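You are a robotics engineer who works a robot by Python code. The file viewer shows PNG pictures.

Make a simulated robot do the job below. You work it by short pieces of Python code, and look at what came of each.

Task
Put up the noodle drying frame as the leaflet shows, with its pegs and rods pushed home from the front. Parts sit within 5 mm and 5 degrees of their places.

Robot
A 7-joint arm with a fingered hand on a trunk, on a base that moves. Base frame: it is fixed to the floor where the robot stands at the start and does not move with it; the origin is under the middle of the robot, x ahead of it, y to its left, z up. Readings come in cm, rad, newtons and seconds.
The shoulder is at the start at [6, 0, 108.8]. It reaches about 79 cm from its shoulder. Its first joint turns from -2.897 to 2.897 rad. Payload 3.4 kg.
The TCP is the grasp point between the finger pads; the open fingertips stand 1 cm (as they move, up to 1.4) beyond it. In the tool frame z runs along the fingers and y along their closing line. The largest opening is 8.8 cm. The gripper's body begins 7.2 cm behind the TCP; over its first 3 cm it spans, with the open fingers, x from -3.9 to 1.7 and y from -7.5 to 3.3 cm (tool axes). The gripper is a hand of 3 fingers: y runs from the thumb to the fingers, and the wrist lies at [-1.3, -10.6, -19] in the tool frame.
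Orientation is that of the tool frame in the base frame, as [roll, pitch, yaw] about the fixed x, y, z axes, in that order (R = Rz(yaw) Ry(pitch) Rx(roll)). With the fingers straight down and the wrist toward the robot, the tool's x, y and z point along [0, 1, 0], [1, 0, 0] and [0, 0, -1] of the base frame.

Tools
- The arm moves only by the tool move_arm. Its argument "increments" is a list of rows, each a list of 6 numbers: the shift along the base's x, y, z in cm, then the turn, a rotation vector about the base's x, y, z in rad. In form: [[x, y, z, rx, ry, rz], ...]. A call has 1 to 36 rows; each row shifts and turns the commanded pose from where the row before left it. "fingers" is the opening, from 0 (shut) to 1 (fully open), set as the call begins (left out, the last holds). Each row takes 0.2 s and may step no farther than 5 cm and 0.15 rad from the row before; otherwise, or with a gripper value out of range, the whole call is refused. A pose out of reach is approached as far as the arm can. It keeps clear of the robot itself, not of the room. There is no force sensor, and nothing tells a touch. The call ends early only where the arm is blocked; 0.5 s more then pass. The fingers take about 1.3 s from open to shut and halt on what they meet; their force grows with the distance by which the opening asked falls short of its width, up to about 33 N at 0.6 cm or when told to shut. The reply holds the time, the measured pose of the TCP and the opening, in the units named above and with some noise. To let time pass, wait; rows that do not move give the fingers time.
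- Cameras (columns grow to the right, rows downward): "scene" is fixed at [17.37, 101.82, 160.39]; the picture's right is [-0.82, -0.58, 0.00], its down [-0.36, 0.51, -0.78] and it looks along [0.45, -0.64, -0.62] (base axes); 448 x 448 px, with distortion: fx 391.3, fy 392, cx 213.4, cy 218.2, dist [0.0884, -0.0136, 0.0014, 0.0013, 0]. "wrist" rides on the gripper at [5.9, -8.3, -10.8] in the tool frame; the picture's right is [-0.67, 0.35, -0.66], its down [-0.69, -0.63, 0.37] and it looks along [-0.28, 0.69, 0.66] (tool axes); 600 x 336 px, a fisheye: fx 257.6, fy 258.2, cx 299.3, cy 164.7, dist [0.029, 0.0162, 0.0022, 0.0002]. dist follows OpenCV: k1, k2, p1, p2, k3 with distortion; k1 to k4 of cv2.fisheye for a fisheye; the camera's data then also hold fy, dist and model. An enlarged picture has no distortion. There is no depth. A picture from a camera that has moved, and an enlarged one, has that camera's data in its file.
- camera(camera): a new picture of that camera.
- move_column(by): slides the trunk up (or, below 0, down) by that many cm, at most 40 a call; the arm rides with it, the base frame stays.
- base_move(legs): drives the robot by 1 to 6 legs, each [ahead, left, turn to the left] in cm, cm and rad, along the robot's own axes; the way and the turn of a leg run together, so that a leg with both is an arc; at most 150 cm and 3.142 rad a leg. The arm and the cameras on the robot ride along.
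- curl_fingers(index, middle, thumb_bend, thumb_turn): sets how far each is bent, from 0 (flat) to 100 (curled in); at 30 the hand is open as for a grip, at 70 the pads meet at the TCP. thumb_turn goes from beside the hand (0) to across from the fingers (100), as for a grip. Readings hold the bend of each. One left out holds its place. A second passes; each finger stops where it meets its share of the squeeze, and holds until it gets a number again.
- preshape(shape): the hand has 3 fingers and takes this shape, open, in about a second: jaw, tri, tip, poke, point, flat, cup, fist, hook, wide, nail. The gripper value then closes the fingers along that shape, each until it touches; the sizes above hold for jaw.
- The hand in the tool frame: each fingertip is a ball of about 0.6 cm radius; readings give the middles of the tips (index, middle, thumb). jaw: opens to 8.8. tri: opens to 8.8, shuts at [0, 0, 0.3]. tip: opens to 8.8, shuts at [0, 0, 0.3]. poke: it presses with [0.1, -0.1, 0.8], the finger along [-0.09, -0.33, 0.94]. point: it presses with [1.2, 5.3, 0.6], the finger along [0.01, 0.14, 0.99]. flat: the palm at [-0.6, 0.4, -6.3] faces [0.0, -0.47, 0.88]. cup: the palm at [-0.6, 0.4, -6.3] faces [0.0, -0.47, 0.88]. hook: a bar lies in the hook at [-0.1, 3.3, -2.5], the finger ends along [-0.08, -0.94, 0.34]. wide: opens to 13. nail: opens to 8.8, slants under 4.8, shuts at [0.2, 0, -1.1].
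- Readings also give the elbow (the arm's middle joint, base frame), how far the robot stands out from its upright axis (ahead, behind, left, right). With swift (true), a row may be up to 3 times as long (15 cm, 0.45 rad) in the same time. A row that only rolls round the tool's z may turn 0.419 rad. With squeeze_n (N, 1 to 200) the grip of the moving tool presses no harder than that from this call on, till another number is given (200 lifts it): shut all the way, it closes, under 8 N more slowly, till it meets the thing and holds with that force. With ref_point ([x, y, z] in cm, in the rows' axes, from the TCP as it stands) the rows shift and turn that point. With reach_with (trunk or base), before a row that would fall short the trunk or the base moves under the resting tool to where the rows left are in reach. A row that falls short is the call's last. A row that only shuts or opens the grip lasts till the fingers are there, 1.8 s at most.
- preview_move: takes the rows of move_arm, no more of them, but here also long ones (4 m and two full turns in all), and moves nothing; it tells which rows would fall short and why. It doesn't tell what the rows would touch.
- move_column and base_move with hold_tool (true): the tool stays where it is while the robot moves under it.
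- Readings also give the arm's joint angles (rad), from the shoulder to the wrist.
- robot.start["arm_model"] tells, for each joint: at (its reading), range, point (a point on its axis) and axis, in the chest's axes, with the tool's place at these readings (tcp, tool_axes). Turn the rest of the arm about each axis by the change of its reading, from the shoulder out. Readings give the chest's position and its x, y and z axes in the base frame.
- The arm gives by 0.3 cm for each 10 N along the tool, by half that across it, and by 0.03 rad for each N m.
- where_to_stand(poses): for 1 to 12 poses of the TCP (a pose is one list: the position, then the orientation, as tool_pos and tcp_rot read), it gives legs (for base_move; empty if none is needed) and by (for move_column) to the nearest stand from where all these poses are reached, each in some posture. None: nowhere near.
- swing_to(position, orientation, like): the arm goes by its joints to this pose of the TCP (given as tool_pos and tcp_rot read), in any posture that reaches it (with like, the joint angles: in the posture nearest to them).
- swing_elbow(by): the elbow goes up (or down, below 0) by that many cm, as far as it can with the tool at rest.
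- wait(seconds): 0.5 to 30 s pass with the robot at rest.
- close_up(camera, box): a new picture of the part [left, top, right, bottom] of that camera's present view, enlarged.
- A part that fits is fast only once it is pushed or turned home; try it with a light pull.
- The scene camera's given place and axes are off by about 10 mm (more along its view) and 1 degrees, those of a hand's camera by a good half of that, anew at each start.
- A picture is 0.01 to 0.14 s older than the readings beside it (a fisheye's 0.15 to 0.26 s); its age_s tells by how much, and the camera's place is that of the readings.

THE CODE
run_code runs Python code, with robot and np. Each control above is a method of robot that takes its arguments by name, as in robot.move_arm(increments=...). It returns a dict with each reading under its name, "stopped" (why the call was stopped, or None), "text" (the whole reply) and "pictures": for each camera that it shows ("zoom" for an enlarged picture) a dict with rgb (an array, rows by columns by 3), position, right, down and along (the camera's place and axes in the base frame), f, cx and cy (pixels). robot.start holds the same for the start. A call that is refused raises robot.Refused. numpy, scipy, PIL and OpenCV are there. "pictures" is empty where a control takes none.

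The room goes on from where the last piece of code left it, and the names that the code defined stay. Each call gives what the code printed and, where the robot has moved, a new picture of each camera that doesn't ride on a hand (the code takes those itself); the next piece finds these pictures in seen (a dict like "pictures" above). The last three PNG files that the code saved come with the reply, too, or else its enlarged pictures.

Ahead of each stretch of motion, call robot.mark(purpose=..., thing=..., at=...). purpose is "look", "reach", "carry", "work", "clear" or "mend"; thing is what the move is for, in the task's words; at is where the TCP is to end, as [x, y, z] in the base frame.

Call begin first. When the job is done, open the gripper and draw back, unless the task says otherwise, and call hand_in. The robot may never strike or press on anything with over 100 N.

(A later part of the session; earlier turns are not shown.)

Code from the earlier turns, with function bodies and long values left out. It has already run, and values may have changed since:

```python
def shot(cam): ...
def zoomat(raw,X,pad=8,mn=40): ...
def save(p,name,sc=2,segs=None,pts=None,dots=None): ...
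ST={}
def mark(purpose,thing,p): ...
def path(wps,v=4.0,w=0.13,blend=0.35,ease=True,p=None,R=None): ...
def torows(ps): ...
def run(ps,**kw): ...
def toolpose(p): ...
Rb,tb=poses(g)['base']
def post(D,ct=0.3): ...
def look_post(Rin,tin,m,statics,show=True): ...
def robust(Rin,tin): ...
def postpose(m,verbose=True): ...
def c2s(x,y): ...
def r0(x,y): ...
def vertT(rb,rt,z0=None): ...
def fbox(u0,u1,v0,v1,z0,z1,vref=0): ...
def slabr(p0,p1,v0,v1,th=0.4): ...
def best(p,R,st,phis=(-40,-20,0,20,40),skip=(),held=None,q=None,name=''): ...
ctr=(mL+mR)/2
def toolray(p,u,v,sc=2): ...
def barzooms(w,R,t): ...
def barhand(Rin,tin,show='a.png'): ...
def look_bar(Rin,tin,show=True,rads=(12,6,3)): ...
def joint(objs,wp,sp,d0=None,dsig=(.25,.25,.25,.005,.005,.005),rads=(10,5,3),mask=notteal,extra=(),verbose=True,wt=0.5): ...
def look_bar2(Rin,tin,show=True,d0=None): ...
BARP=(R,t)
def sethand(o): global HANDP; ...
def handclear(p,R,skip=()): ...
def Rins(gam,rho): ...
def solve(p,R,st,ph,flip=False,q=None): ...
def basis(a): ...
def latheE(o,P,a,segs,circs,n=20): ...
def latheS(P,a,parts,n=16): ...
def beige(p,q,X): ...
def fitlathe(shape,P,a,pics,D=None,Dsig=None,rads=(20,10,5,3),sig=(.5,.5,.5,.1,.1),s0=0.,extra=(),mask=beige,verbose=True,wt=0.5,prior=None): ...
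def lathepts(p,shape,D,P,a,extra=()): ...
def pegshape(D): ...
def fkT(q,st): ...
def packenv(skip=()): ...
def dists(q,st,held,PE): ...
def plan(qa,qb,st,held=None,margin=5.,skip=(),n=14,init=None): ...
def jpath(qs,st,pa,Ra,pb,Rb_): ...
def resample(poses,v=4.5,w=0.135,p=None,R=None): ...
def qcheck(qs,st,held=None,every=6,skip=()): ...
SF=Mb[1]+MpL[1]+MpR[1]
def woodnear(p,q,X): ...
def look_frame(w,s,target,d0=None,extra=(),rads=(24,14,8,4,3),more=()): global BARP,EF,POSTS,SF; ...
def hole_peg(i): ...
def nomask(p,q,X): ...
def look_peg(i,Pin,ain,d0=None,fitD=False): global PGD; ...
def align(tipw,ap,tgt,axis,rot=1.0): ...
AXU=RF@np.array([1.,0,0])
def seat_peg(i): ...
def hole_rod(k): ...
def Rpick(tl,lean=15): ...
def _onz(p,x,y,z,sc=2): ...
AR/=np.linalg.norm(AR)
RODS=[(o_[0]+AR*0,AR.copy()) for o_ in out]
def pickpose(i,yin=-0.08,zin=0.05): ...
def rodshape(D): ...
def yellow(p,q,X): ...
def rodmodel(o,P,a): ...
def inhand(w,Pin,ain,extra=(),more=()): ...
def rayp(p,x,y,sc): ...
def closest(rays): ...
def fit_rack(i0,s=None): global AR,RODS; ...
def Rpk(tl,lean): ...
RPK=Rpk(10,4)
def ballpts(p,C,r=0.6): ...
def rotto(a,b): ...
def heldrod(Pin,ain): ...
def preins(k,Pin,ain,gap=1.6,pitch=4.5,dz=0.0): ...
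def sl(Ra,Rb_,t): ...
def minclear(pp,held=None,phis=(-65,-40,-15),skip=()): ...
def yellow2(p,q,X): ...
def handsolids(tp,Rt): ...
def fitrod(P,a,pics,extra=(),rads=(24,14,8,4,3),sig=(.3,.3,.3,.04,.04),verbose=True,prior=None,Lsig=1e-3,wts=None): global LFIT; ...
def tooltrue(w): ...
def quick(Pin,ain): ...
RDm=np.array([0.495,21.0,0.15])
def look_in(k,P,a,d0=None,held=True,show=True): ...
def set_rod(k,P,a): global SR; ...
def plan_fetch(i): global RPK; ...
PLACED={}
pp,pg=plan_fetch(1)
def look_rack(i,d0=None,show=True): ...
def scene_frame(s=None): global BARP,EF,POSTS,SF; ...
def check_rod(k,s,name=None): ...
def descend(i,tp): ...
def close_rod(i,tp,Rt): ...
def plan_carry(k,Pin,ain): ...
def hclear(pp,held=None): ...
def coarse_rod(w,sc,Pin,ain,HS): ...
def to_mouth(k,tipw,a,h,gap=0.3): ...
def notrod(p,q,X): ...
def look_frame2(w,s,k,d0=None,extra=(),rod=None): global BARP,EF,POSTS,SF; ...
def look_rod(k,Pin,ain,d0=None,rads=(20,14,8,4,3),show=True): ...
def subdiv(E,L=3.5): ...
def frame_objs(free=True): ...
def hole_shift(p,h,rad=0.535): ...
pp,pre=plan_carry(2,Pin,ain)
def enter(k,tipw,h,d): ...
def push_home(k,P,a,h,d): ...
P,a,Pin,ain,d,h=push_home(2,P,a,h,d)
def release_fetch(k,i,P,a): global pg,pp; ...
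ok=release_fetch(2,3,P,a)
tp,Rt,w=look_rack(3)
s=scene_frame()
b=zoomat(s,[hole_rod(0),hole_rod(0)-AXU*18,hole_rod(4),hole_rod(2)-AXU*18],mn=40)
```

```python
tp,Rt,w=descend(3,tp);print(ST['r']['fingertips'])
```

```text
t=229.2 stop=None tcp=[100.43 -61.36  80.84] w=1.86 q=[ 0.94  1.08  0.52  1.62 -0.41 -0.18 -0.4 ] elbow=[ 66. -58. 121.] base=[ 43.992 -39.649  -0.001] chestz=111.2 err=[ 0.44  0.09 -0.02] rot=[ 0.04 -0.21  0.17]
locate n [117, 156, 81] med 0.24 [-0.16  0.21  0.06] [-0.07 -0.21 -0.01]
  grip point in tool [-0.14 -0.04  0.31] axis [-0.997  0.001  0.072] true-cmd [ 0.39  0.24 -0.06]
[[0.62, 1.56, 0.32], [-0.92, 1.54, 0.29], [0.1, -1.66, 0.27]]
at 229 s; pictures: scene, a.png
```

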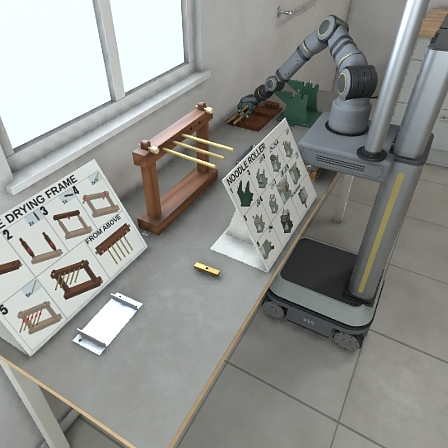

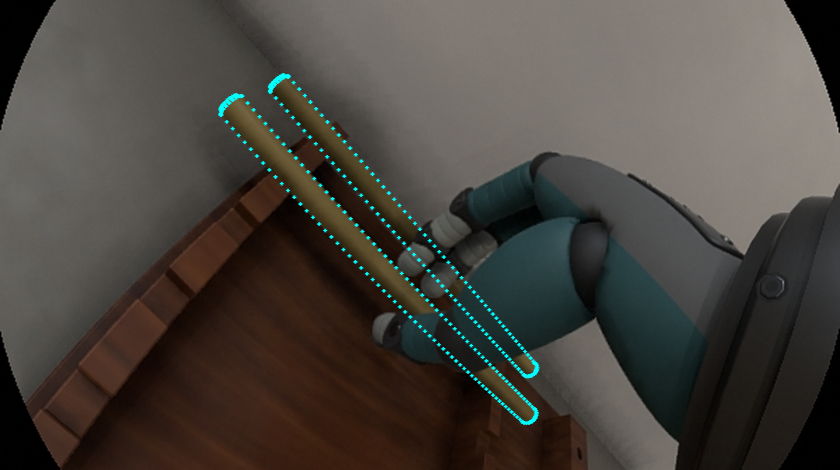

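```python
def plan_carry(k,Pin,ain):
    pre,Rp=preins(k,Pin,ain,gap=1.4,dz=0.35,pitch=3.5);p_,R_=ST['cp'],ST['cR']
    wps=[(p_+[0,0,2.2],R_),(np.array([min(p_[0]-1,97),-53,90.]),sl(R_,Rp,0.1)),(np.array([79.5,-33,108.]),sl(R_,Rp,0.68)),(np.array([74.5,-14,111.5]),sl(R_,Rp,0.98)),(pre+([-2.2,-4.5,5.0] if k<4 else [-2.5,-1.5,5.0]),Rp),(pre,Rp)]
    pp=path(wps,v=4.6,w=0.14);pp+=[pp[-1]]*2;return pp,pre
Pin,ain=close_rod(3,tp,Rt)
sethand(1.0);pp,pre=plan_carry(3,Pin,ain);print(len(pp))
print(robot.preview_move(increments=torows(pp))['text'])
hclear(pp,heldrod(Pin,ain))
```

```text
t=230.4 stop=None tcp=[100.45 -61.37  80.85] w=0.81 q=[ 0.94  1.08  0.52  1.62 -0.41 -0.18 -0.4 ] elbow=[ 66. -58. 121.] base=[ 43.992 -39.649  -0.001] chestz=111.2 err=[ 0.45  0.07 -0.01] rot=[ 0.04 -0.21  0.17]
[[0.48, 0.92, 0.34], [-0.88, 1.08, 0.28], [-0.03, -0.85, 0.14]] [67.0, 67.0, 67.0, 100.0]
rod n [266, 220, 199] res [0.1, 0.1, 0.2] shift [ 0.21  0.08 -0.1 ] dr [0.004 0.009 0.009] L 21.00
  in hand [-0.04 -0.02  0.41] [-0.998 -0.007  0.06 ]
22
every row is in reach
fingertips at the last pose, as now bent (base frame): [[76.2, 11.1, 105.1], [77.6, 11.3, 105.2], [76.8, 9.3, 104.9]]
tray:1.0 tray:3.7 tray:6.5 tray:9.1 hopper:11.7 wall:13.4 wall:14.8 sill:15.5 rleaf:15.6 rleaf:12.3 rleaf:9.5 rleaf:7.2 rleaf:5.5 rleaf:5.8 rleaf:6.3 pegR:3.3 pegR:2.6 topbar:3.8 topbar:1.7 rleaf:1.0 rleaf:1.0 rleaf:1.0
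at 230 s; pictures: scene, a.png, b.png
```

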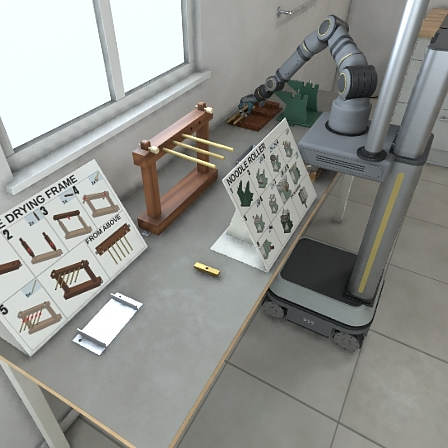

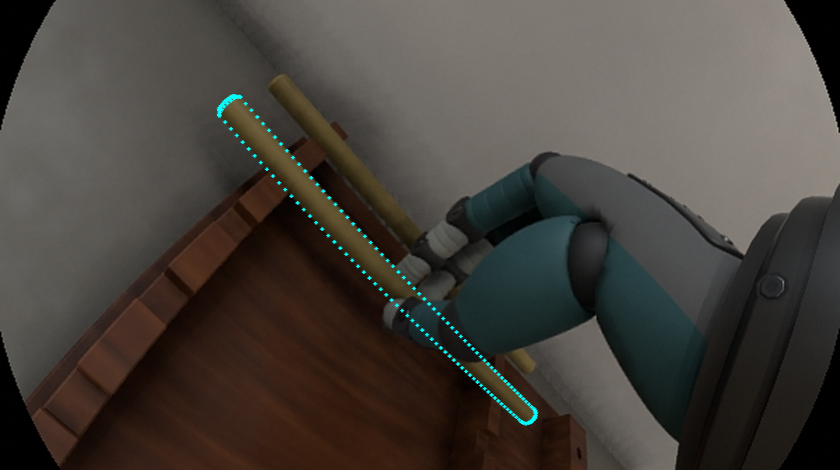

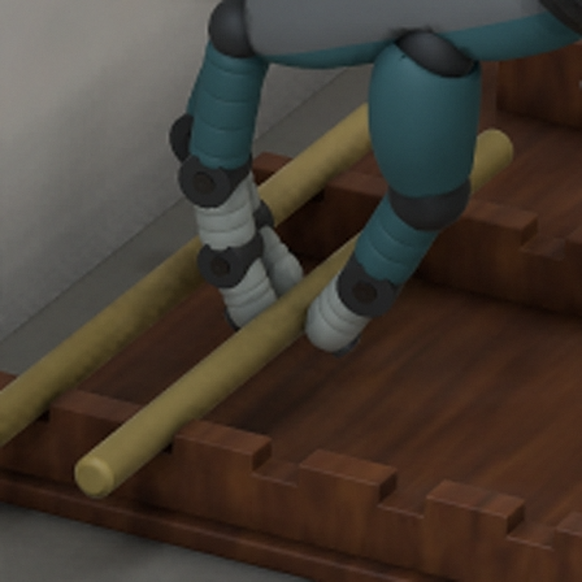

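```python
mark('carry','rod',pre)
run(pp);print(ST['r']['fingertips'])
P,a,Pin,ain,d,h,tipw=look_rod(3,Pin,ain,d0=np.array([-0.3,0.2,-0.1,0.002,-0.002,0]))
```

```text
t=235.7 stop=None tcp=[ 77.09   2.47 105.24] w=0.85 q=[ 0.18  0.72  1.28  1.77 -0.3   0.46 -0.56] elbow=[ 68. -40. 130.] base=[ 43.992 -39.649  -0.001] chestz=111.1 err=[ 0.02 -0.22 -0.19] rot=[-0.09  0.   -0.04]
[[0.48, 0.92, 0.34], [-0.88, 1.08, 0.28], [-0.11, -0.94, 0.27]]
joint n [227, 200, 135, 0, 0, 259, 289, 268] med 0.11 d [-0.19  0.3  -0.22] [ 0.03 -0.15  0.06]
  bar [-0.03 -0.03 19.97] [ 0.05 -0.1   0.04]
  hole seen at [0. 0.] n 72 med 0.008
rod n [253, 303, 207, 154, 186] res [0.1, 0.1, 0.2, 0.2, 0.1] shift [ 0.07 -0.14  0.11] dr [-0.001 -0.001 -0.002 -0.002  0.001] L 20.99
  tip rel hole [-1.53  0.52 -0.9 ] rear [-22.2   -0.58   2.58] axis yaw 3.0 pitch -9.5 | in hand [-0.12 -0.13  0.27] [-0.986  0.029  0.167] true-cmd [-0.05  0.09 -0.37]
at 236 s; pictures: scene, a.png, b.png, c.png
```

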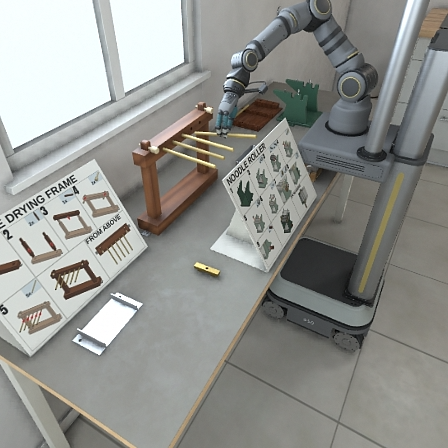

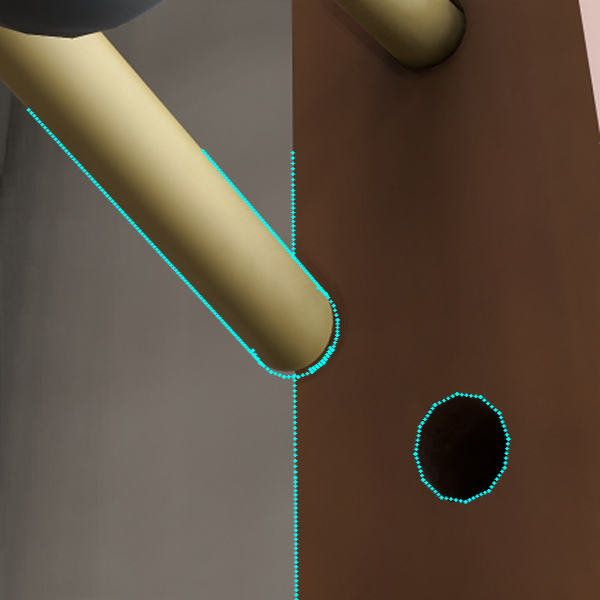

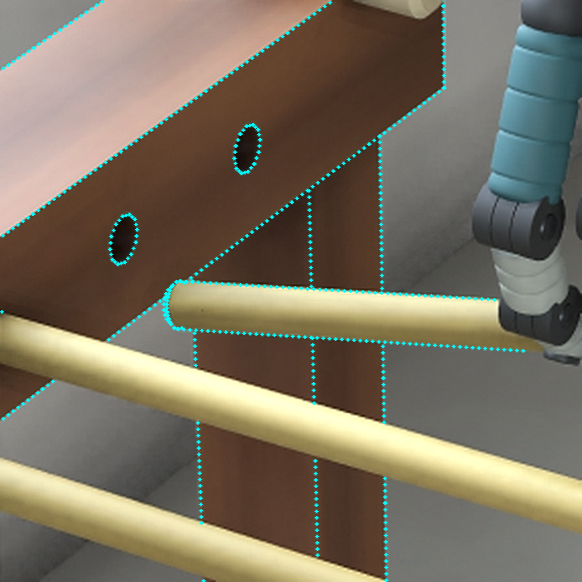

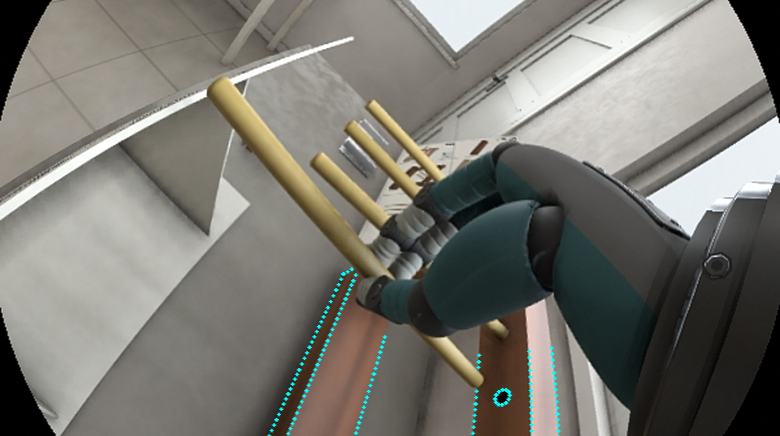

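```python
def rods3d(ks,d):
    w=shot('wrist');w['d']=d;s=shot('scene');tp,Rt=toolpose(w);HS=handsolids(tp,Rt);Rh=BARP[0]
    for k in ks:
        h=hole_rod(k);P=h+Rh@[-17.55,0,-0.65];a=(h-P)/np.linalg.norm(h-P)
        wz=zoomat(w,[P,P+a*5],pad=6,mn=50);wz['d']=d
        pics=[zoomat(s,[h,P+a*9],mn=30),zoomat(s,[P,P+a*8],mn=36),wz]
        others=sum([latheS(P_,a_,rodshape(RDm)[2]) for j,(P_,a_) in PLACED.items() if j!=k],[])
        def prior(P,a): e=(h-P)-a*((h-P)@a);return e/0.01
        P,a=fitrod(P,a,pics,extra=SF+others+HS,rads=(24,16,10,6,3),prior=prior,sig=(.5,.3,.3,.04,.04),verbose=False)
        al=Rh.T@a;print('  rod',k,'rear rel hole',(Rh.T@(P-h)).round(2),'yaw %.1f pitch %.1f'%(np.degrees(al[1]),np.degrees(al[2])));set_rod(k,P,a)
    save(w,'c.png',1.6,pts=np.vstack([lathepts(w,rodshape,RDm,*PLACED[k],SF+HS) for k in ks]))
mark('work','rod',hole_rod(3)-AXU*7)
to_mouth(3,tipw,a,h,gap=0.4)
P,a,Pin,ain,d,h,tipw=look_rod(3,Pin,ain,d0=d)
rods3d([0,1,2],d)
```

```text
t=237.2 stop=None tcp=[ 78.21   2.77 104.49] w=0.85 q=[ 0.12  0.57  1.17  1.85 -0.36  0.29 -0.5 ] elbow=[ 65. -39. 133.] base=[ 43.992 -39.649  -0.001] chestz=111.1 err=[ 0.27  0.05 -0.06] rot=[0.04 0.14 0.16]
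joint n [208, 188, 230, 0, 0, 242, 288, 260] med 0.15 d [-0.15  0.19 -0.07] [0.   0.09 0.3 ]
  bar [-0.03 -0.04 19.96] [ 0.06 -0.12  0.04]
  hole seen at [0.01 0.  ] n 45 med 0.005
rod n [263, 300, 205, 165, 187] res [0.1, 0.1, 0.1, 0.2, 0.2] shift [-0.01  0.02 -0.02] dr [0.    0.001 0.001 0.003 0.   ] L 20.99
  tip rel hole [-0.25  0.13  0.1 ] rear [-21.24   0.01   0.24] axis yaw 0.3 pitch -0.4 | in hand [-0.11 -0.11  0.3 ] [-0.986  0.026  0.167] true-cmd [ 0.18  0.13 -0.19]
  rod 0 rear rel hole [-17.63   0.35  -0.52] yaw -1.1 pitch 1.6
  rod 1 rear rel hole [-17.59   0.16  -0.51] yaw -0.5 pitch 1.6
  rod 2 rear rel hole [-17.63  -0.26  -0.46] yaw 0.8 pitch 1.4
at 237 s; pictures: scene, a.png, b.png, c.png
```

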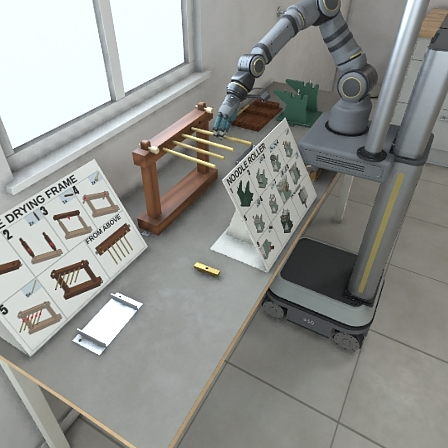

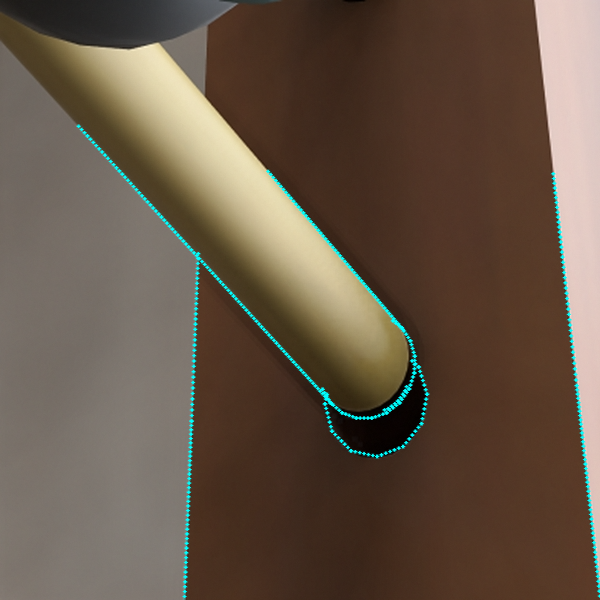

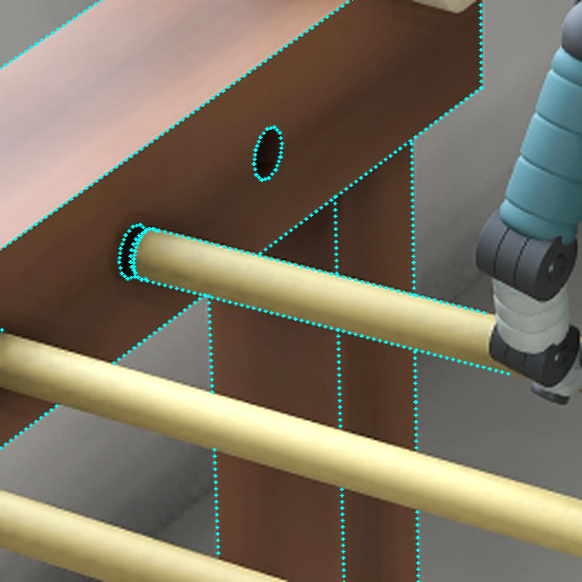

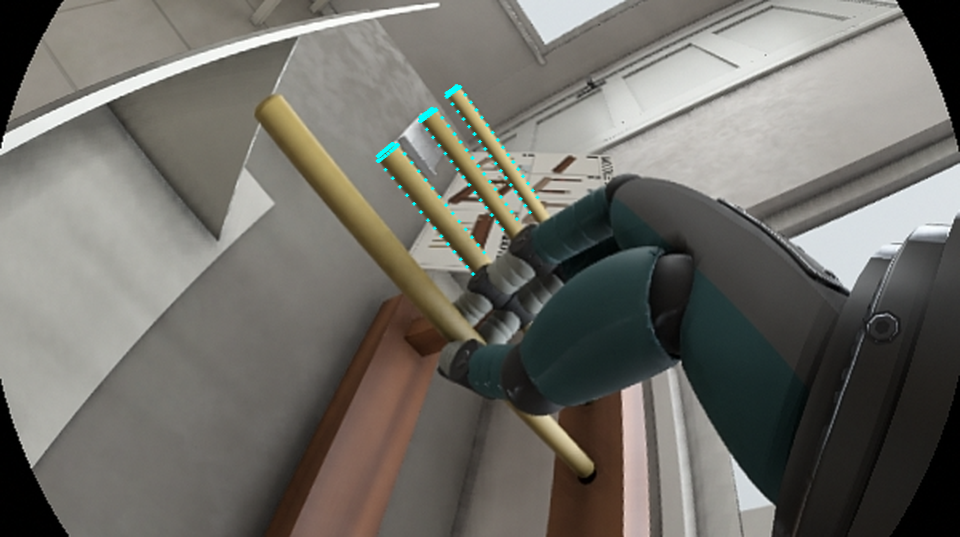

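```python
P,a,Pin,ain,d,h=enter(3,tipw,h,d)
```

```text
t=238.5 stop=None tcp=[ 79.49   2.53 104.35] w=0.51 q=[ 0.12  0.61  1.16  1.82 -0.37  0.3  -0.52] elbow=[ 66. -39. 132.] base=[ 43.992 -39.649  -0.001] chestz=111.1 err=[ 0.41 -0.05 -0.11] rot=[0.04 0.14 0.16]
joint n [149, 180, 246, 0, 15, 241, 288, 252] med 0.14 d [-0.3   0.24 -0.06] [ 0.09 -0.23  0.08]
  bar [-0.02 -0.02 19.96] [ 0.09 -0.12  0.08]
rod n [134, 186, 185, 217, 123] res [1.1, 0.4, 1.3, 1.0, 1.0] shift [-0.06  0.03 -0.06] dr [ 0.002 -0.002  0.012 -0.119 -0.068] L 21.00
  rear rel hole [-20.12   0.08  -0.11] axis yaw -0.3 pitch 0.3 | in hand [-0.02 -0.01  0.41] [-0.987  0.022  0.16 ] true-cmd [ 0.22  0.09 -0.22]
at 239 s; pictures: scene, b.png, c.png
```

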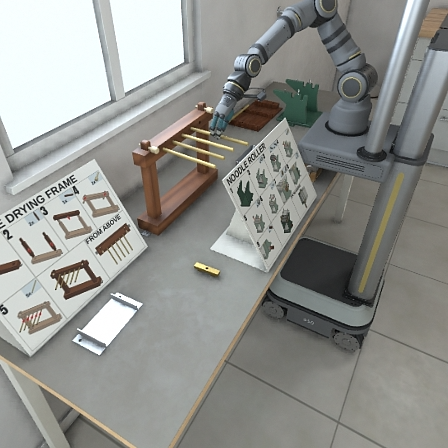

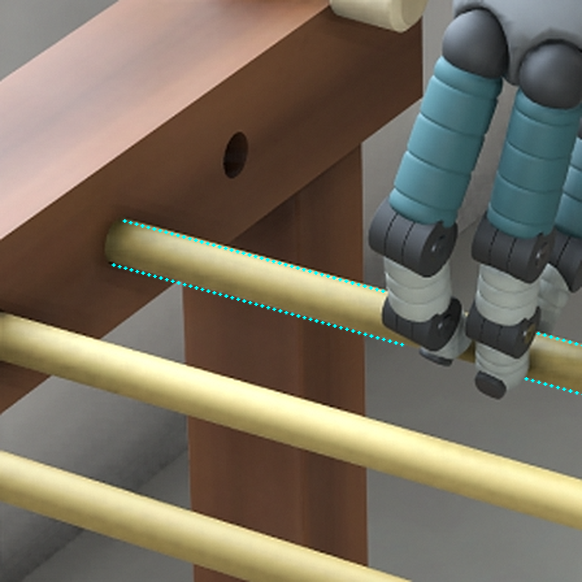

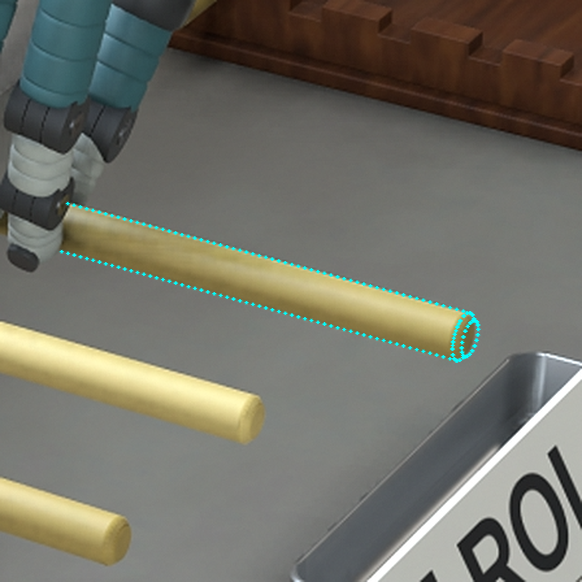

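```python
P,a,Pin,ain,d,h=push_home(3,P,a,h,d)
```

```text
t=240.2 stop=None tcp=[ 82.59   2.52 104.34] w=0.48 q=[ 0.1   0.7   1.14  1.71 -0.39  0.37 -0.58] elbow=[ 68. -39. 130.] base=[ 43.992 -39.649  -0.001] chestz=111.2 err=[ 0.24  0.02 -0.17] rot=[0.04 0.14 0.16]
[[0.64, 0.82, 0.39], [-0.97, 0.84, 0.32], [-0.11, -0.94, 0.27]]
joint n [89, 192, 277, 0, 49, 189, 297, 197] med 0.14 d [-0.28  0.19 -0.14] [ 0.15 -0.15  0.3 ]
  bar [ 0.53 -0.05 19.99] [0.05 0.69 0.07]
rod n [114, 185, 48, 303, 205] res [1.1, 0.2, 0.1, 0.1, 0.1] shift [ 0.05 -0.01 -0.06] dr [ 0.004 -0.002  0.007  0.001  0.001] L 21.00
  rear rel hole [-17.58  -0.    -0.49] axis yaw 0.0 pitch 1.6 | in hand [-0.04 -0.15  0.37] [-0.988  0.025  0.153] true-cmd [ 0.06  0.22 -0.27]
at 240 s; pictures: scene, b.png, c.png
```

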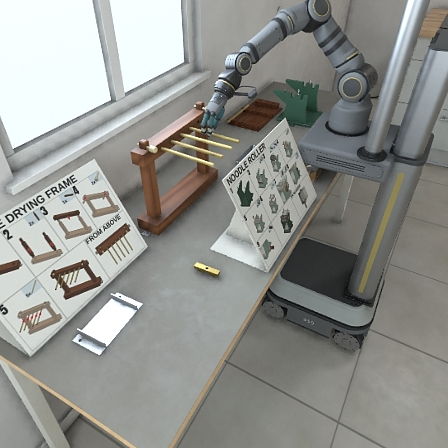

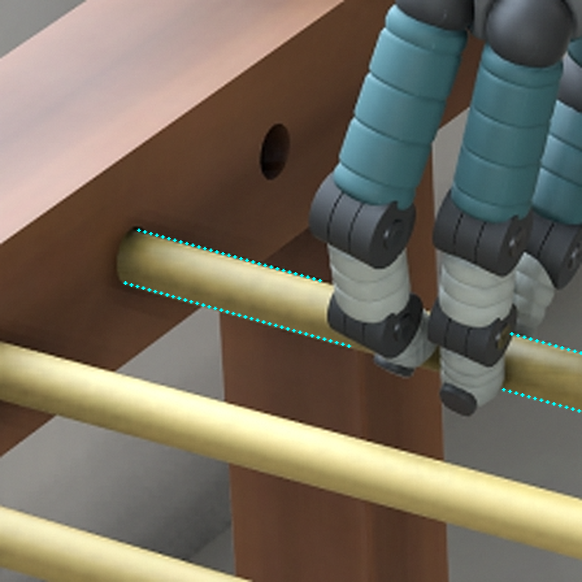

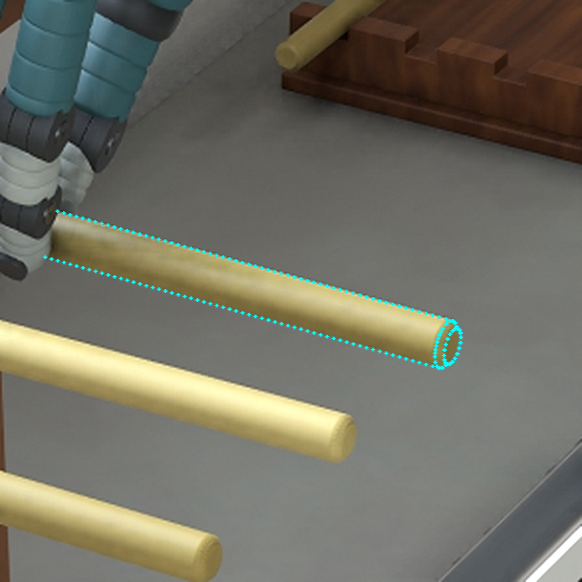

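```python
R4_old=RODS[4]
ok=release_fetch(3,4,P,a);print(ok,R4_old)
s=shot('scene');b=zoomat(s,[RODS[4][0],RODS[4][0]+AR*21],mn=40);save(b,'b.png',1.6,pts=lathepts(b,rodshape,RDm,*RODS[4]))
hclear([(pg,RPK)]);print(handclear(pg,RPK,skip=('tray','table')))
```

```text
t=241.4 stop=None tcp=[ 82.47   2.68 104.3 ] w=1.86 q=[ 0.1   0.69  1.14  1.72 -0.39  0.36 -0.57] elbow=[ 68. -38. 130.] base=[ 44.002 -39.65   -0.001] chestz=111.2 err=[ 0.47  0.18 -0.22] rot=[0.04 0.14 0.16]
fit n [149] med 0.07 shift [-0.01  0.01 -0.  ] rot [ 0.   -0.   -0.05] sd [0.04 0.11 0.  ]
[array([103.81, -51.09,  80.5 ])] [-0.021 -1.    -0.   ]
21 every row is in reach
fingertips at the last pose, as now bent (base frame): [[110.4, -50.3, 83.7], [110.4, -51.7, 83.8], [107.3, -51.0, 83.2]]
rod3:1.6 rod3:3.8 pegR:5.8 pegR:5.4 pegR:6.4 topbar:8.1 topbar:10.2 topbar:12.9 topbar:16.3 sill:15.4 sill:13.2 sill:11.1 sill:9.5 sill:9.0 wall:7.2 wall:5.3 wall:3.6 wall:2.8 tray:1.6 tray:1.6 tray:1.6
True (array([103.811, -51.101,  80.501]), array([-0.02, -1.  , -0.  ]))
tray:-1.5
(1.9, 'wall')
at 241 s; pictures: scene, b.png
```

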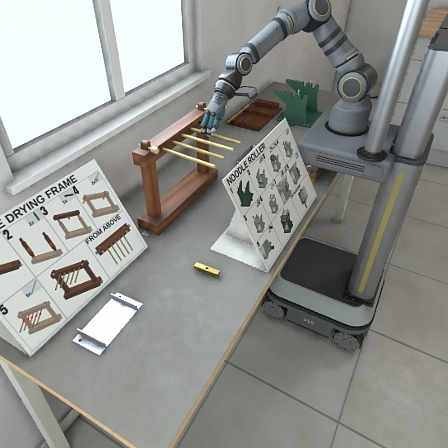

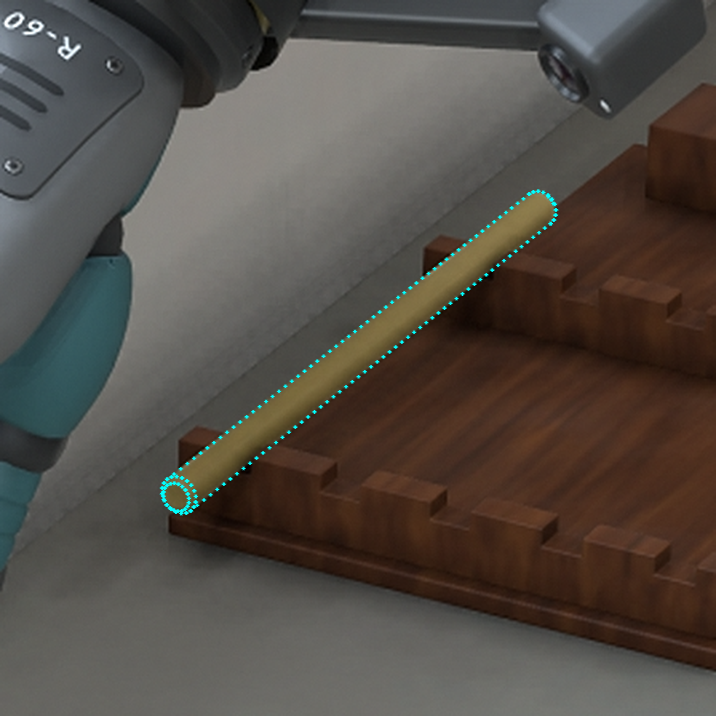

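```python
n=len(pp);pp=[(p_+np.array([-0.4,0,0])*min(1,max(0,(i-6)/8)),R_) for i,(p_,R_) in enumerate(pp)]
mark('reach','rod',pg);run(pp)
tp,Rt,w=look_rack(4)
s=shot('scene');C=tp+np.array(ST['r']['fingertips'])@Rt.T;b=zoomat(s,[tp,tp+[0,0,-4]],mn=34);save(b,'b.png',1.6,pts=np.r_[ballpts(b,C),lathepts(b,rodshape,RDm,*RODS[4])])
```

```text
t=246.6 stop=None tcp=[102.96 -61.24  83.75] w=1.93 q=[ 0.9   1.05  0.53  1.54 -0.32 -0.07 -0.45] elbow=[ 67. -57. 122.] base=[ 43.992 -39.649  -0.001] chestz=111.2 err=[ 0.27 -0.05 -0.18] rot=[0.05 0.13 0.08]
locate n [150, 118, 115] med 0.22 [ 0.19  0.14 -0.03] [-0.2  -0.02  0.04]
  grip point in tool [0.06 0.03 3.4 ] axis [-0.997 -0.001  0.072] true-cmd [ 0.29 -0.05 -0.09]
at 247 s; pictures: scene, a.png, b.png
```

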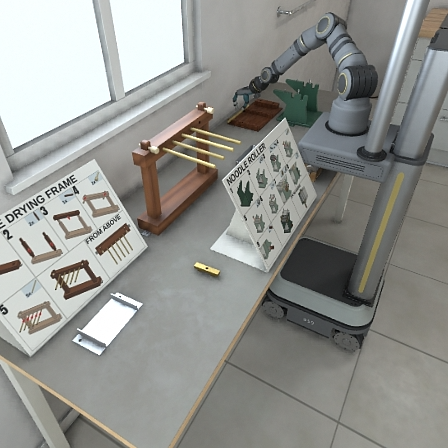

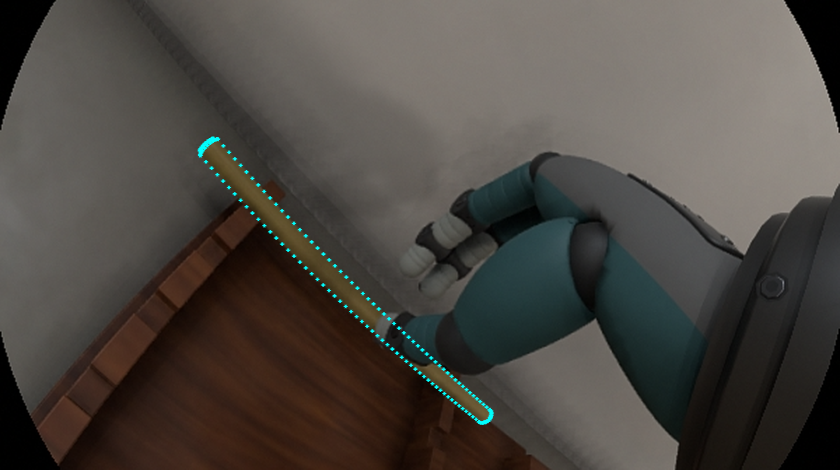

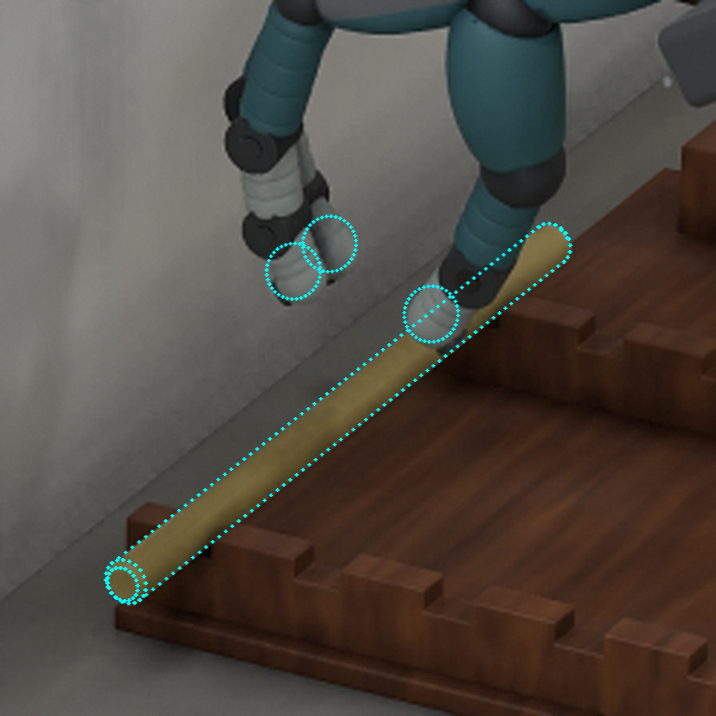

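```python
tp,Rt,w=descend(4,tp);print(ST['r']['fingertips'])
s=shot('scene');C=tp+np.array(ST['r']['fingertips'])@Rt.T;b=zoomat(s,[tp],mn=26);save(b,'b.png',1.6,pts=np.r_[ballpts(b,C),lathepts(b,rodshape,RDm,*RODS[4])])
```

```text
t=247.8 stop=None tcp=[103.84 -61.26  80.91] w=1.93 q=[ 0.86  1.15  0.52  1.46 -0.33 -0.09 -0.46] elbow=[ 67. -58. 119.] base=[ 43.992 -39.649  -0.001] chestz=111.2 err=[ 0.48  0.1  -0.1 ] rot=[0.05 0.13 0.08]
locate n [103, 91, 99] med 0.17 [-0.02  0.02  0.03] [-0.03 -0.    0.09]
  grip point in tool [-0.14 -0.2   0.38] axis [-0.998 -0.003  0.068] true-cmd [ 0.37  0.09 -0.1 ]
[[0.52, 1.6, 0.26], [-0.93, 1.48, 0.21], [-0.06, -1.63, 0.29]]
at 248 s; pictures: scene, a.png, b.png
```

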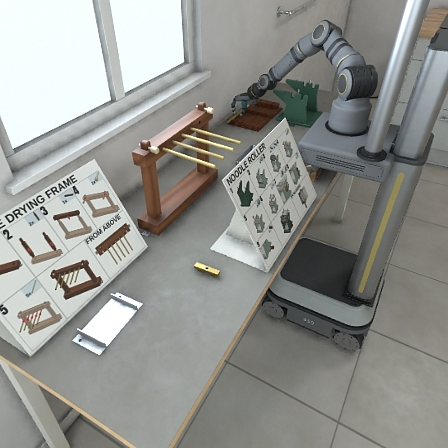

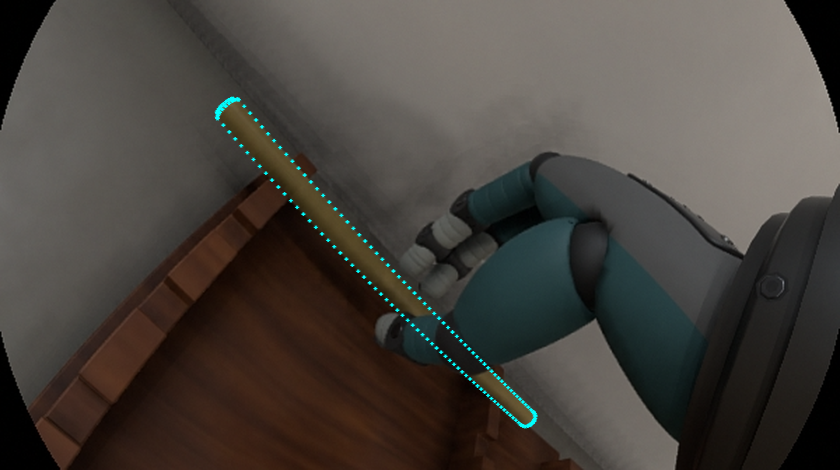

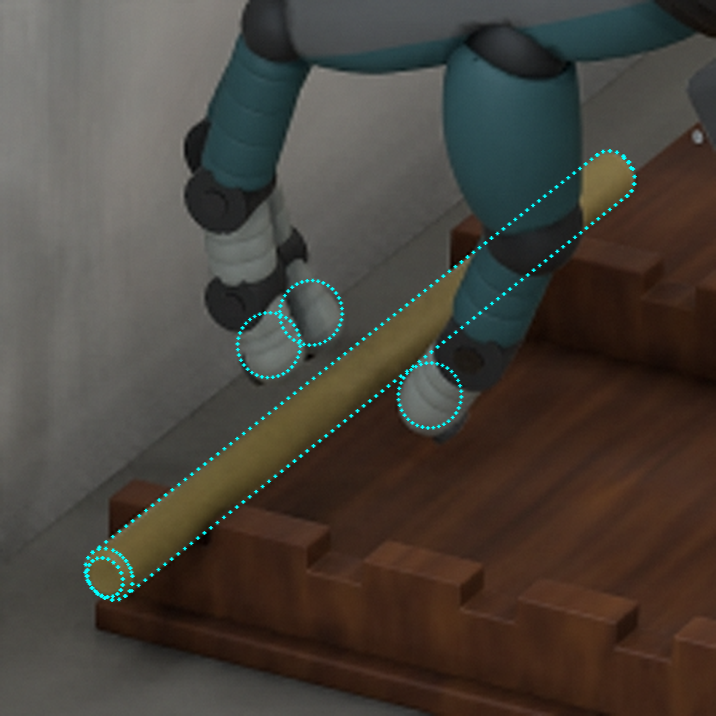

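```python
Pin,ain=close_rod(4,tp,Rt)
sethand(1.0);pp,pre=plan_carry(4,Pin,ain);print(len(pp))
print(robot.preview_move(increments=torows(pp))['text'])
hclear(pp,heldrod(Pin,ain));print([p_.round(1) for p_,_ in pp[:3]],ST['cp'])
hclear([(pre+AXU*t+[0,0,-0.7],pp[-1][1]) for t in(2,4,6)])
```

```text
t=248.3 stop=None tcp=[103.74 -61.3   80.77] w=1.93 q=[ 0.87  1.15  0.52  1.46 -0.33 -0.09 -0.46] elbow=[ 67. -58. 119.] base=[ 43.992 -39.649  -0.001] chestz=111.2 err=[ 0.47  0.07 -0.15] rot=[0.05 0.08 0.09]
t=249.3 stop=None tcp=[103.73 -61.3   80.77] w=0.64 q=[ 0.87  1.15  0.52  1.46 -0.33 -0.09 -0.46] elbow=[ 67. -58. 119.] base=[ 43.992 -39.649  -0.001] chestz=111.2 err=[ 0.46  0.06 -0.15] rot=[0.05 0.13 0.2 ]
[[0.5, 0.83, 0.28], [-1.01, 0.81, 0.39], [-0.06, -1.04, 0.23]] [67.0, 67.0, 67.0, 100.0]
rod n [282, 282, 171] res [0.5, 0.5, 0.1] shift [-0.06 -0.01  0.  ] dr [-0.017 -0.009 -0.007] L 21.00
  in hand [-0.16 -0.25  0.27] [-0.997  0.005  0.076]
22
every row is in reach
fingertips at the last pose, as now bent (base frame): [[77.1, 6.4, 105.1], [78.6, 6.5, 105.0], [77.7, 4.6, 104.8]]
tray:1.0 tray:3.4 tray:5.8 tray:8.3 g1h:10.8 hopper:12.9 wall:14.3 wall:15.6 sill:15.6 rleaf:14.0 rleaf:11.2 rleaf:8.7 rleaf:6.5 rleaf:5.6 rleaf:6.3 pegR:5.4 pegR:2.6 pegR:2.5 topbar:1.3 topbar:0.6 topbar:0.6 topbar:0.6
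[array([103.1, -61.2,  83.2]), array([101. , -58.3,  85.7]), array([ 98.8, -55.4,  88.1])] [103.272 -61.366  80.917]
rod3:2.5 rod3:2.5 rod3:2.5
at 249 s; pictures: scene, a.png, b.png
```

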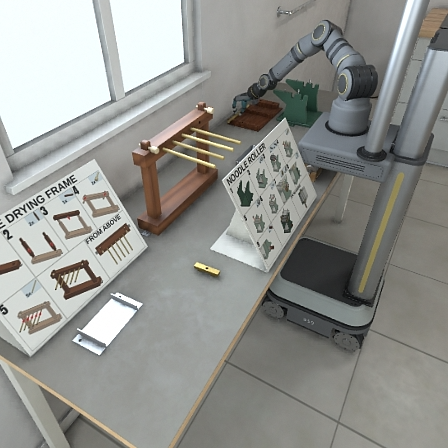

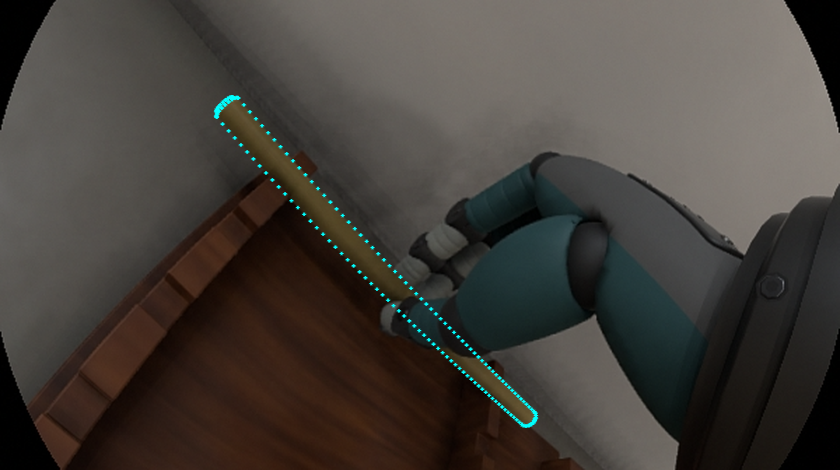

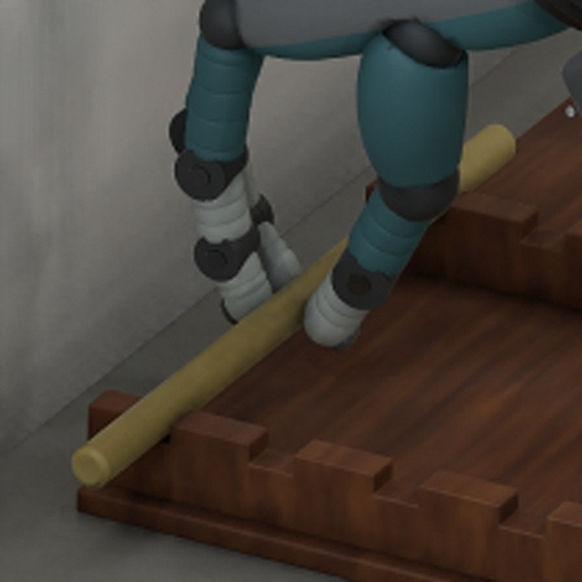

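```python
s=scene_frame()
pp,pre=plan_carry(4,Pin,ain);t=robot.preview_move(increments=torows(pp))['text'];print(len(pp),t,pre)
hclear(pp,heldrod(Pin,ain))
if t.startswith('every row') and abs((Rb.T@(BARP[1]-ctr))[0])<0.15:
    mark('carry','rod',pre)
    run(pp);print(ST['r']['fingertips'])
    P,a,Pin,ain,d,h,tipw=look_rod(4,Pin,ain,d0=np.array([-0.25,0.2,-0.1,0.002,-0.002,0]))
```

```text
bar [-0.01 -0.02 19.97] [0.02 0.17 0.03]
22 every row is in reach
fingertips at the last pose, as now bent (base frame): [[76.5, 6.4, 105.0], [78.0, 6.5, 104.9], [77.1, 4.6, 104.7]] [ 76.924  -2.033 105.285]
tray:1.0 tray:3.4 tray:5.8 tray:8.3 g1h:10.8 hopper:12.9 wall:14.3 wall:15.7 sill:15.6 rleaf:14.0 rleaf:11.1 rleaf:8.6 rleaf:6.5 rleaf:5.6 rleaf:6.2 pegR:5.4 pegR:2.8 pegR:2.8 topbar:1.8 rleaf:1.0 rleaf:1.0 rleaf:1.0
t=254.5 stop=None tcp=[ 77.25  -1.77 105.27] w=0.64 q=[ 0.42  0.66  1.4   1.92 -0.22  0.44 -0.65] elbow=[ 66. -43. 132.] base=[ 43.992 -39.649  -0.001] chestz=111.2 err=[ 0.32  0.26 -0.02] rot=[ 0.1   0.01 -0.03]
[[0.5, 0.83, 0.28], [-0.94, 0.9, 0.26], [0.04, -0.94, 0.26]]
joint n [220, 247, 79, 0, 0, 278, 291, 237] med 0.12 d [-0.18  0.27 -0.16] [ 0.12 -0.09  0.02]
  bar [ 0.01 -0.03 19.96] [ 0.03 -0.04  0.02]
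  hole seen at [0.01 0.  ] n 72 med 0.009
rod n [314, 298, 202, 147, 180] res [0.1, 0.1, 0.1, 0.4, 0.3] shift [-0.08  0.08 -0.02] dr [-0.001 -0.001 -0.003  0.004 -0.001] L 20.99
  tip rel hole [-1.43  0.41 -0.83] rear [-22.13   0.69   2.65] axis yaw -0.8 pitch -9.5 | in hand [-0.08 -0.18  0.3 ] [-0.984 -0.024  0.175] true-cmd [ 0.19  0.46 -0.1 ]
at 255 s; pictures: scene, a.png, b.png, c.png
```

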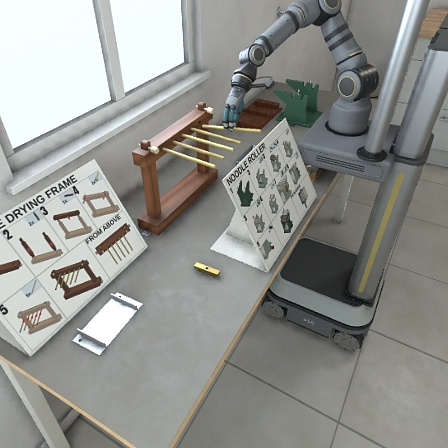

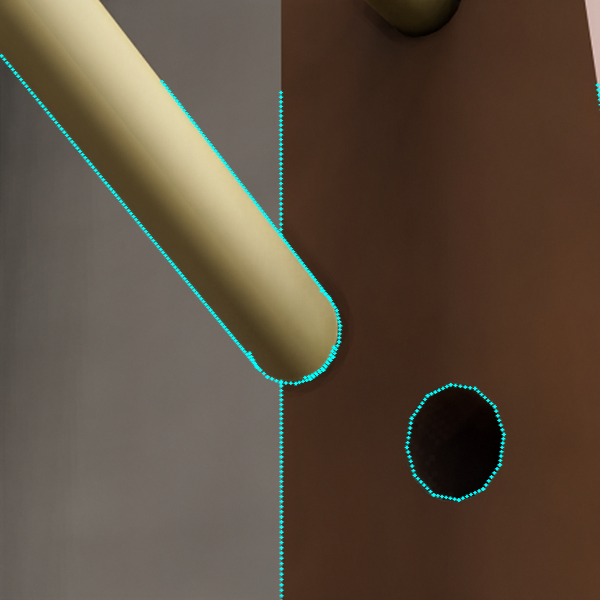

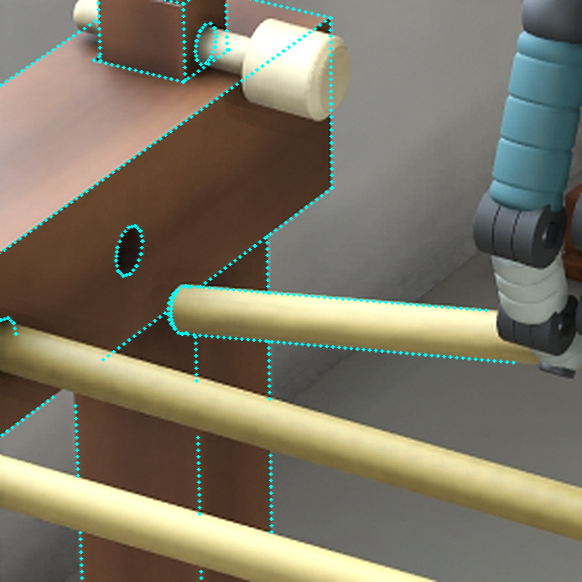

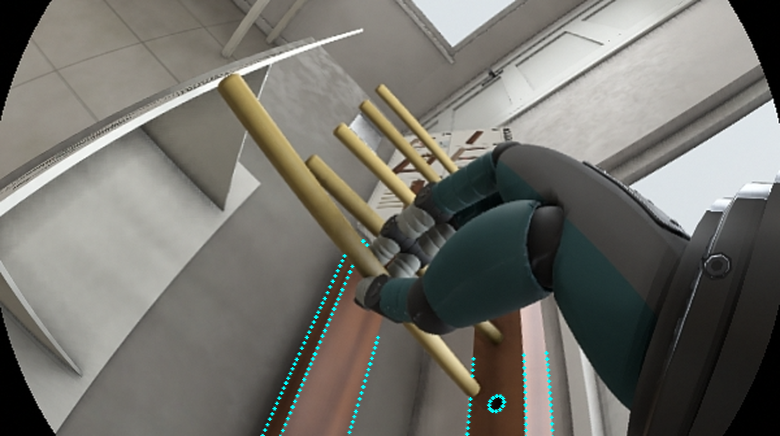

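```python
mark('work','rod',hole_rod(4)-AXU*7)
to_mouth(4,tipw,a,h,gap=0.4)
P,a,Pin,ain,d,h,tipw=look_rod(4,Pin,ain,d0=d)
rods3d([0,1,2,3],d)
```

```text
t=255.8 stop=None tcp=[ 78.02  -2.52 104.14] w=0.64 q=[ 0.44  0.59  1.4   2.01 -0.28  0.3  -0.69] elbow=[ 65. -43. 132.] base=[ 43.992 -39.649  -0.001] chestz=111.2 err=[ 0.28  0.08 -0.16] rot=[-0.29  0.33  0.13]
joint n [201, 191, 89, 0, 0, 279, 290, 226] med 0.11 d [-0.22  0.16 -0.05] [ 0.17 -0.   -0.02]
  bar [ 0.02 -0.04 19.96] [ 0.02 -0.09  0.01]
  hole seen at [ 0.01 -0.01] n 41 med 0.003
rod n [343, 301, 207, 162, 180] res [0.1, 0.1, 0.1, 0.2, 0.2] shift [ 0.09  0.1  -0.09] dr [ 0.005  0.005  0.004 -0.001 -0.002] L 21.00
  tip rel hole [-0.35 -0.14 -0.13] rear [-21.35  -0.1    0.01] axis yaw -0.1 pitch -0.4 | in hand [-0.15 -0.1   0.42] [-0.984 -0.028  0.175] true-cmd [ 0.15  0.23 -0.06]
  rod 0 rear rel hole [-17.63   0.34  -0.52] yaw -1.0 pitch 1.6
  rod 1 rear rel hole [-17.59   0.18  -0.51] yaw -0.5 pitch 1.6
  rod 2 rear rel hole [-17.63  -0.36  -0.52] yaw 1.2 pitch 1.6
  rod 3 rear rel hole [-17.58  -0.03  -0.5 ] yaw 0.1 pitch 1.6
at 256 s; pictures: scene, a.png, b.png, c.png
```

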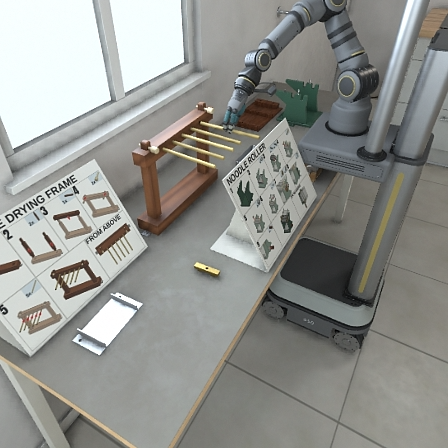

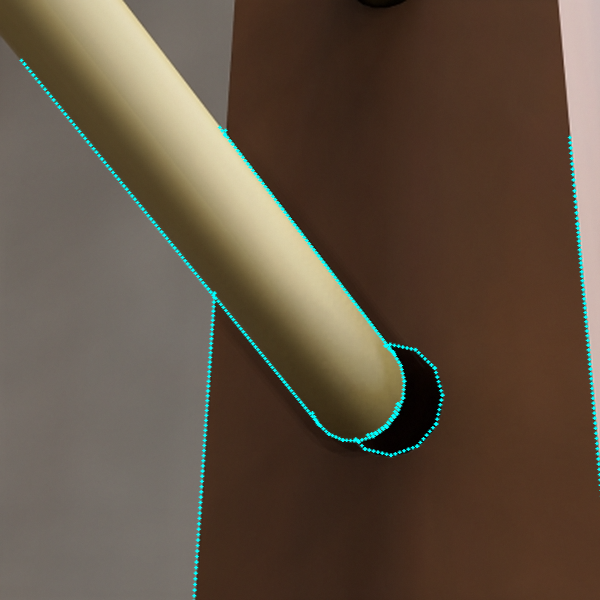

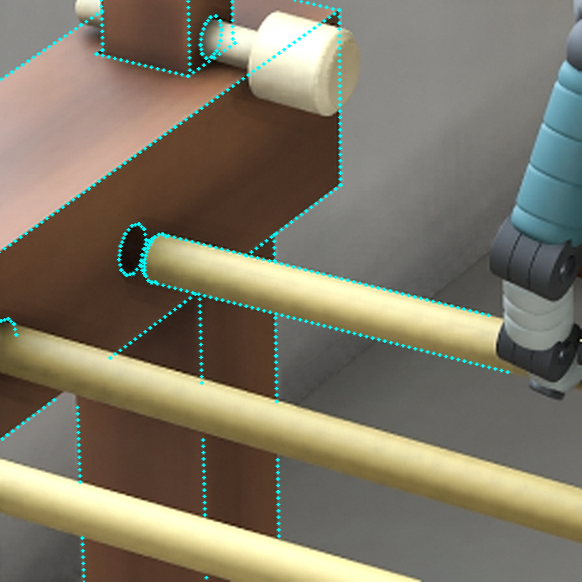

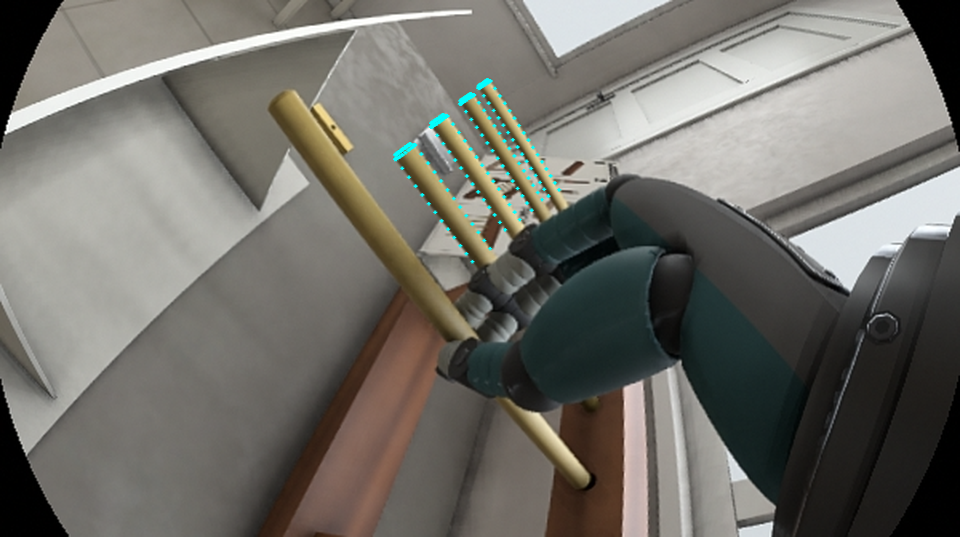

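```python
P,a,Pin,ain,d,h=enter(4,tipw+BARP[0]@[0,-0.03,-0.02],h,d)
```

```text
t=257.1 stop=None tcp=[ 79.44  -2.4  104.25] w=0.66 q=[ 0.41  0.62  1.36  1.96 -0.3   0.33 -0.71] elbow=[ 66. -43. 132.] base=[ 43.992 -39.649  -0.001] chestz=111.2 err=[ 0.45  0.04 -0.21] rot=[-0.34  0.44  0.12]
joint n [169, 180, 118, 0, 22, 277, 292, 224] med 0.12 d [-0.36  0.11 -0.12] [ 0.09 -0.23  0.01]
  bar [ 0.03 -0.05 19.95] [ 0.03 -0.07  0.02]
rod n [133, 178, 254, 295, 211] res [0.3, 0.2, 0.5, 0.1, 0.1] shift [-0.09 -0.08 -0.11] dr [ 0.002 -0.     0.005  0.001  0.   ] L 21.00
  rear rel hole [-20.15  -0.13  -0.2 ] axis yaw 0.3 pitch 0.5 | in hand [-0.14 -0.16  0.36] [-0.987 -0.019  0.163] true-cmd [ 0.13  0.17 -0.3 ]
at 257 s; pictures: scene, b.png, c.png
```

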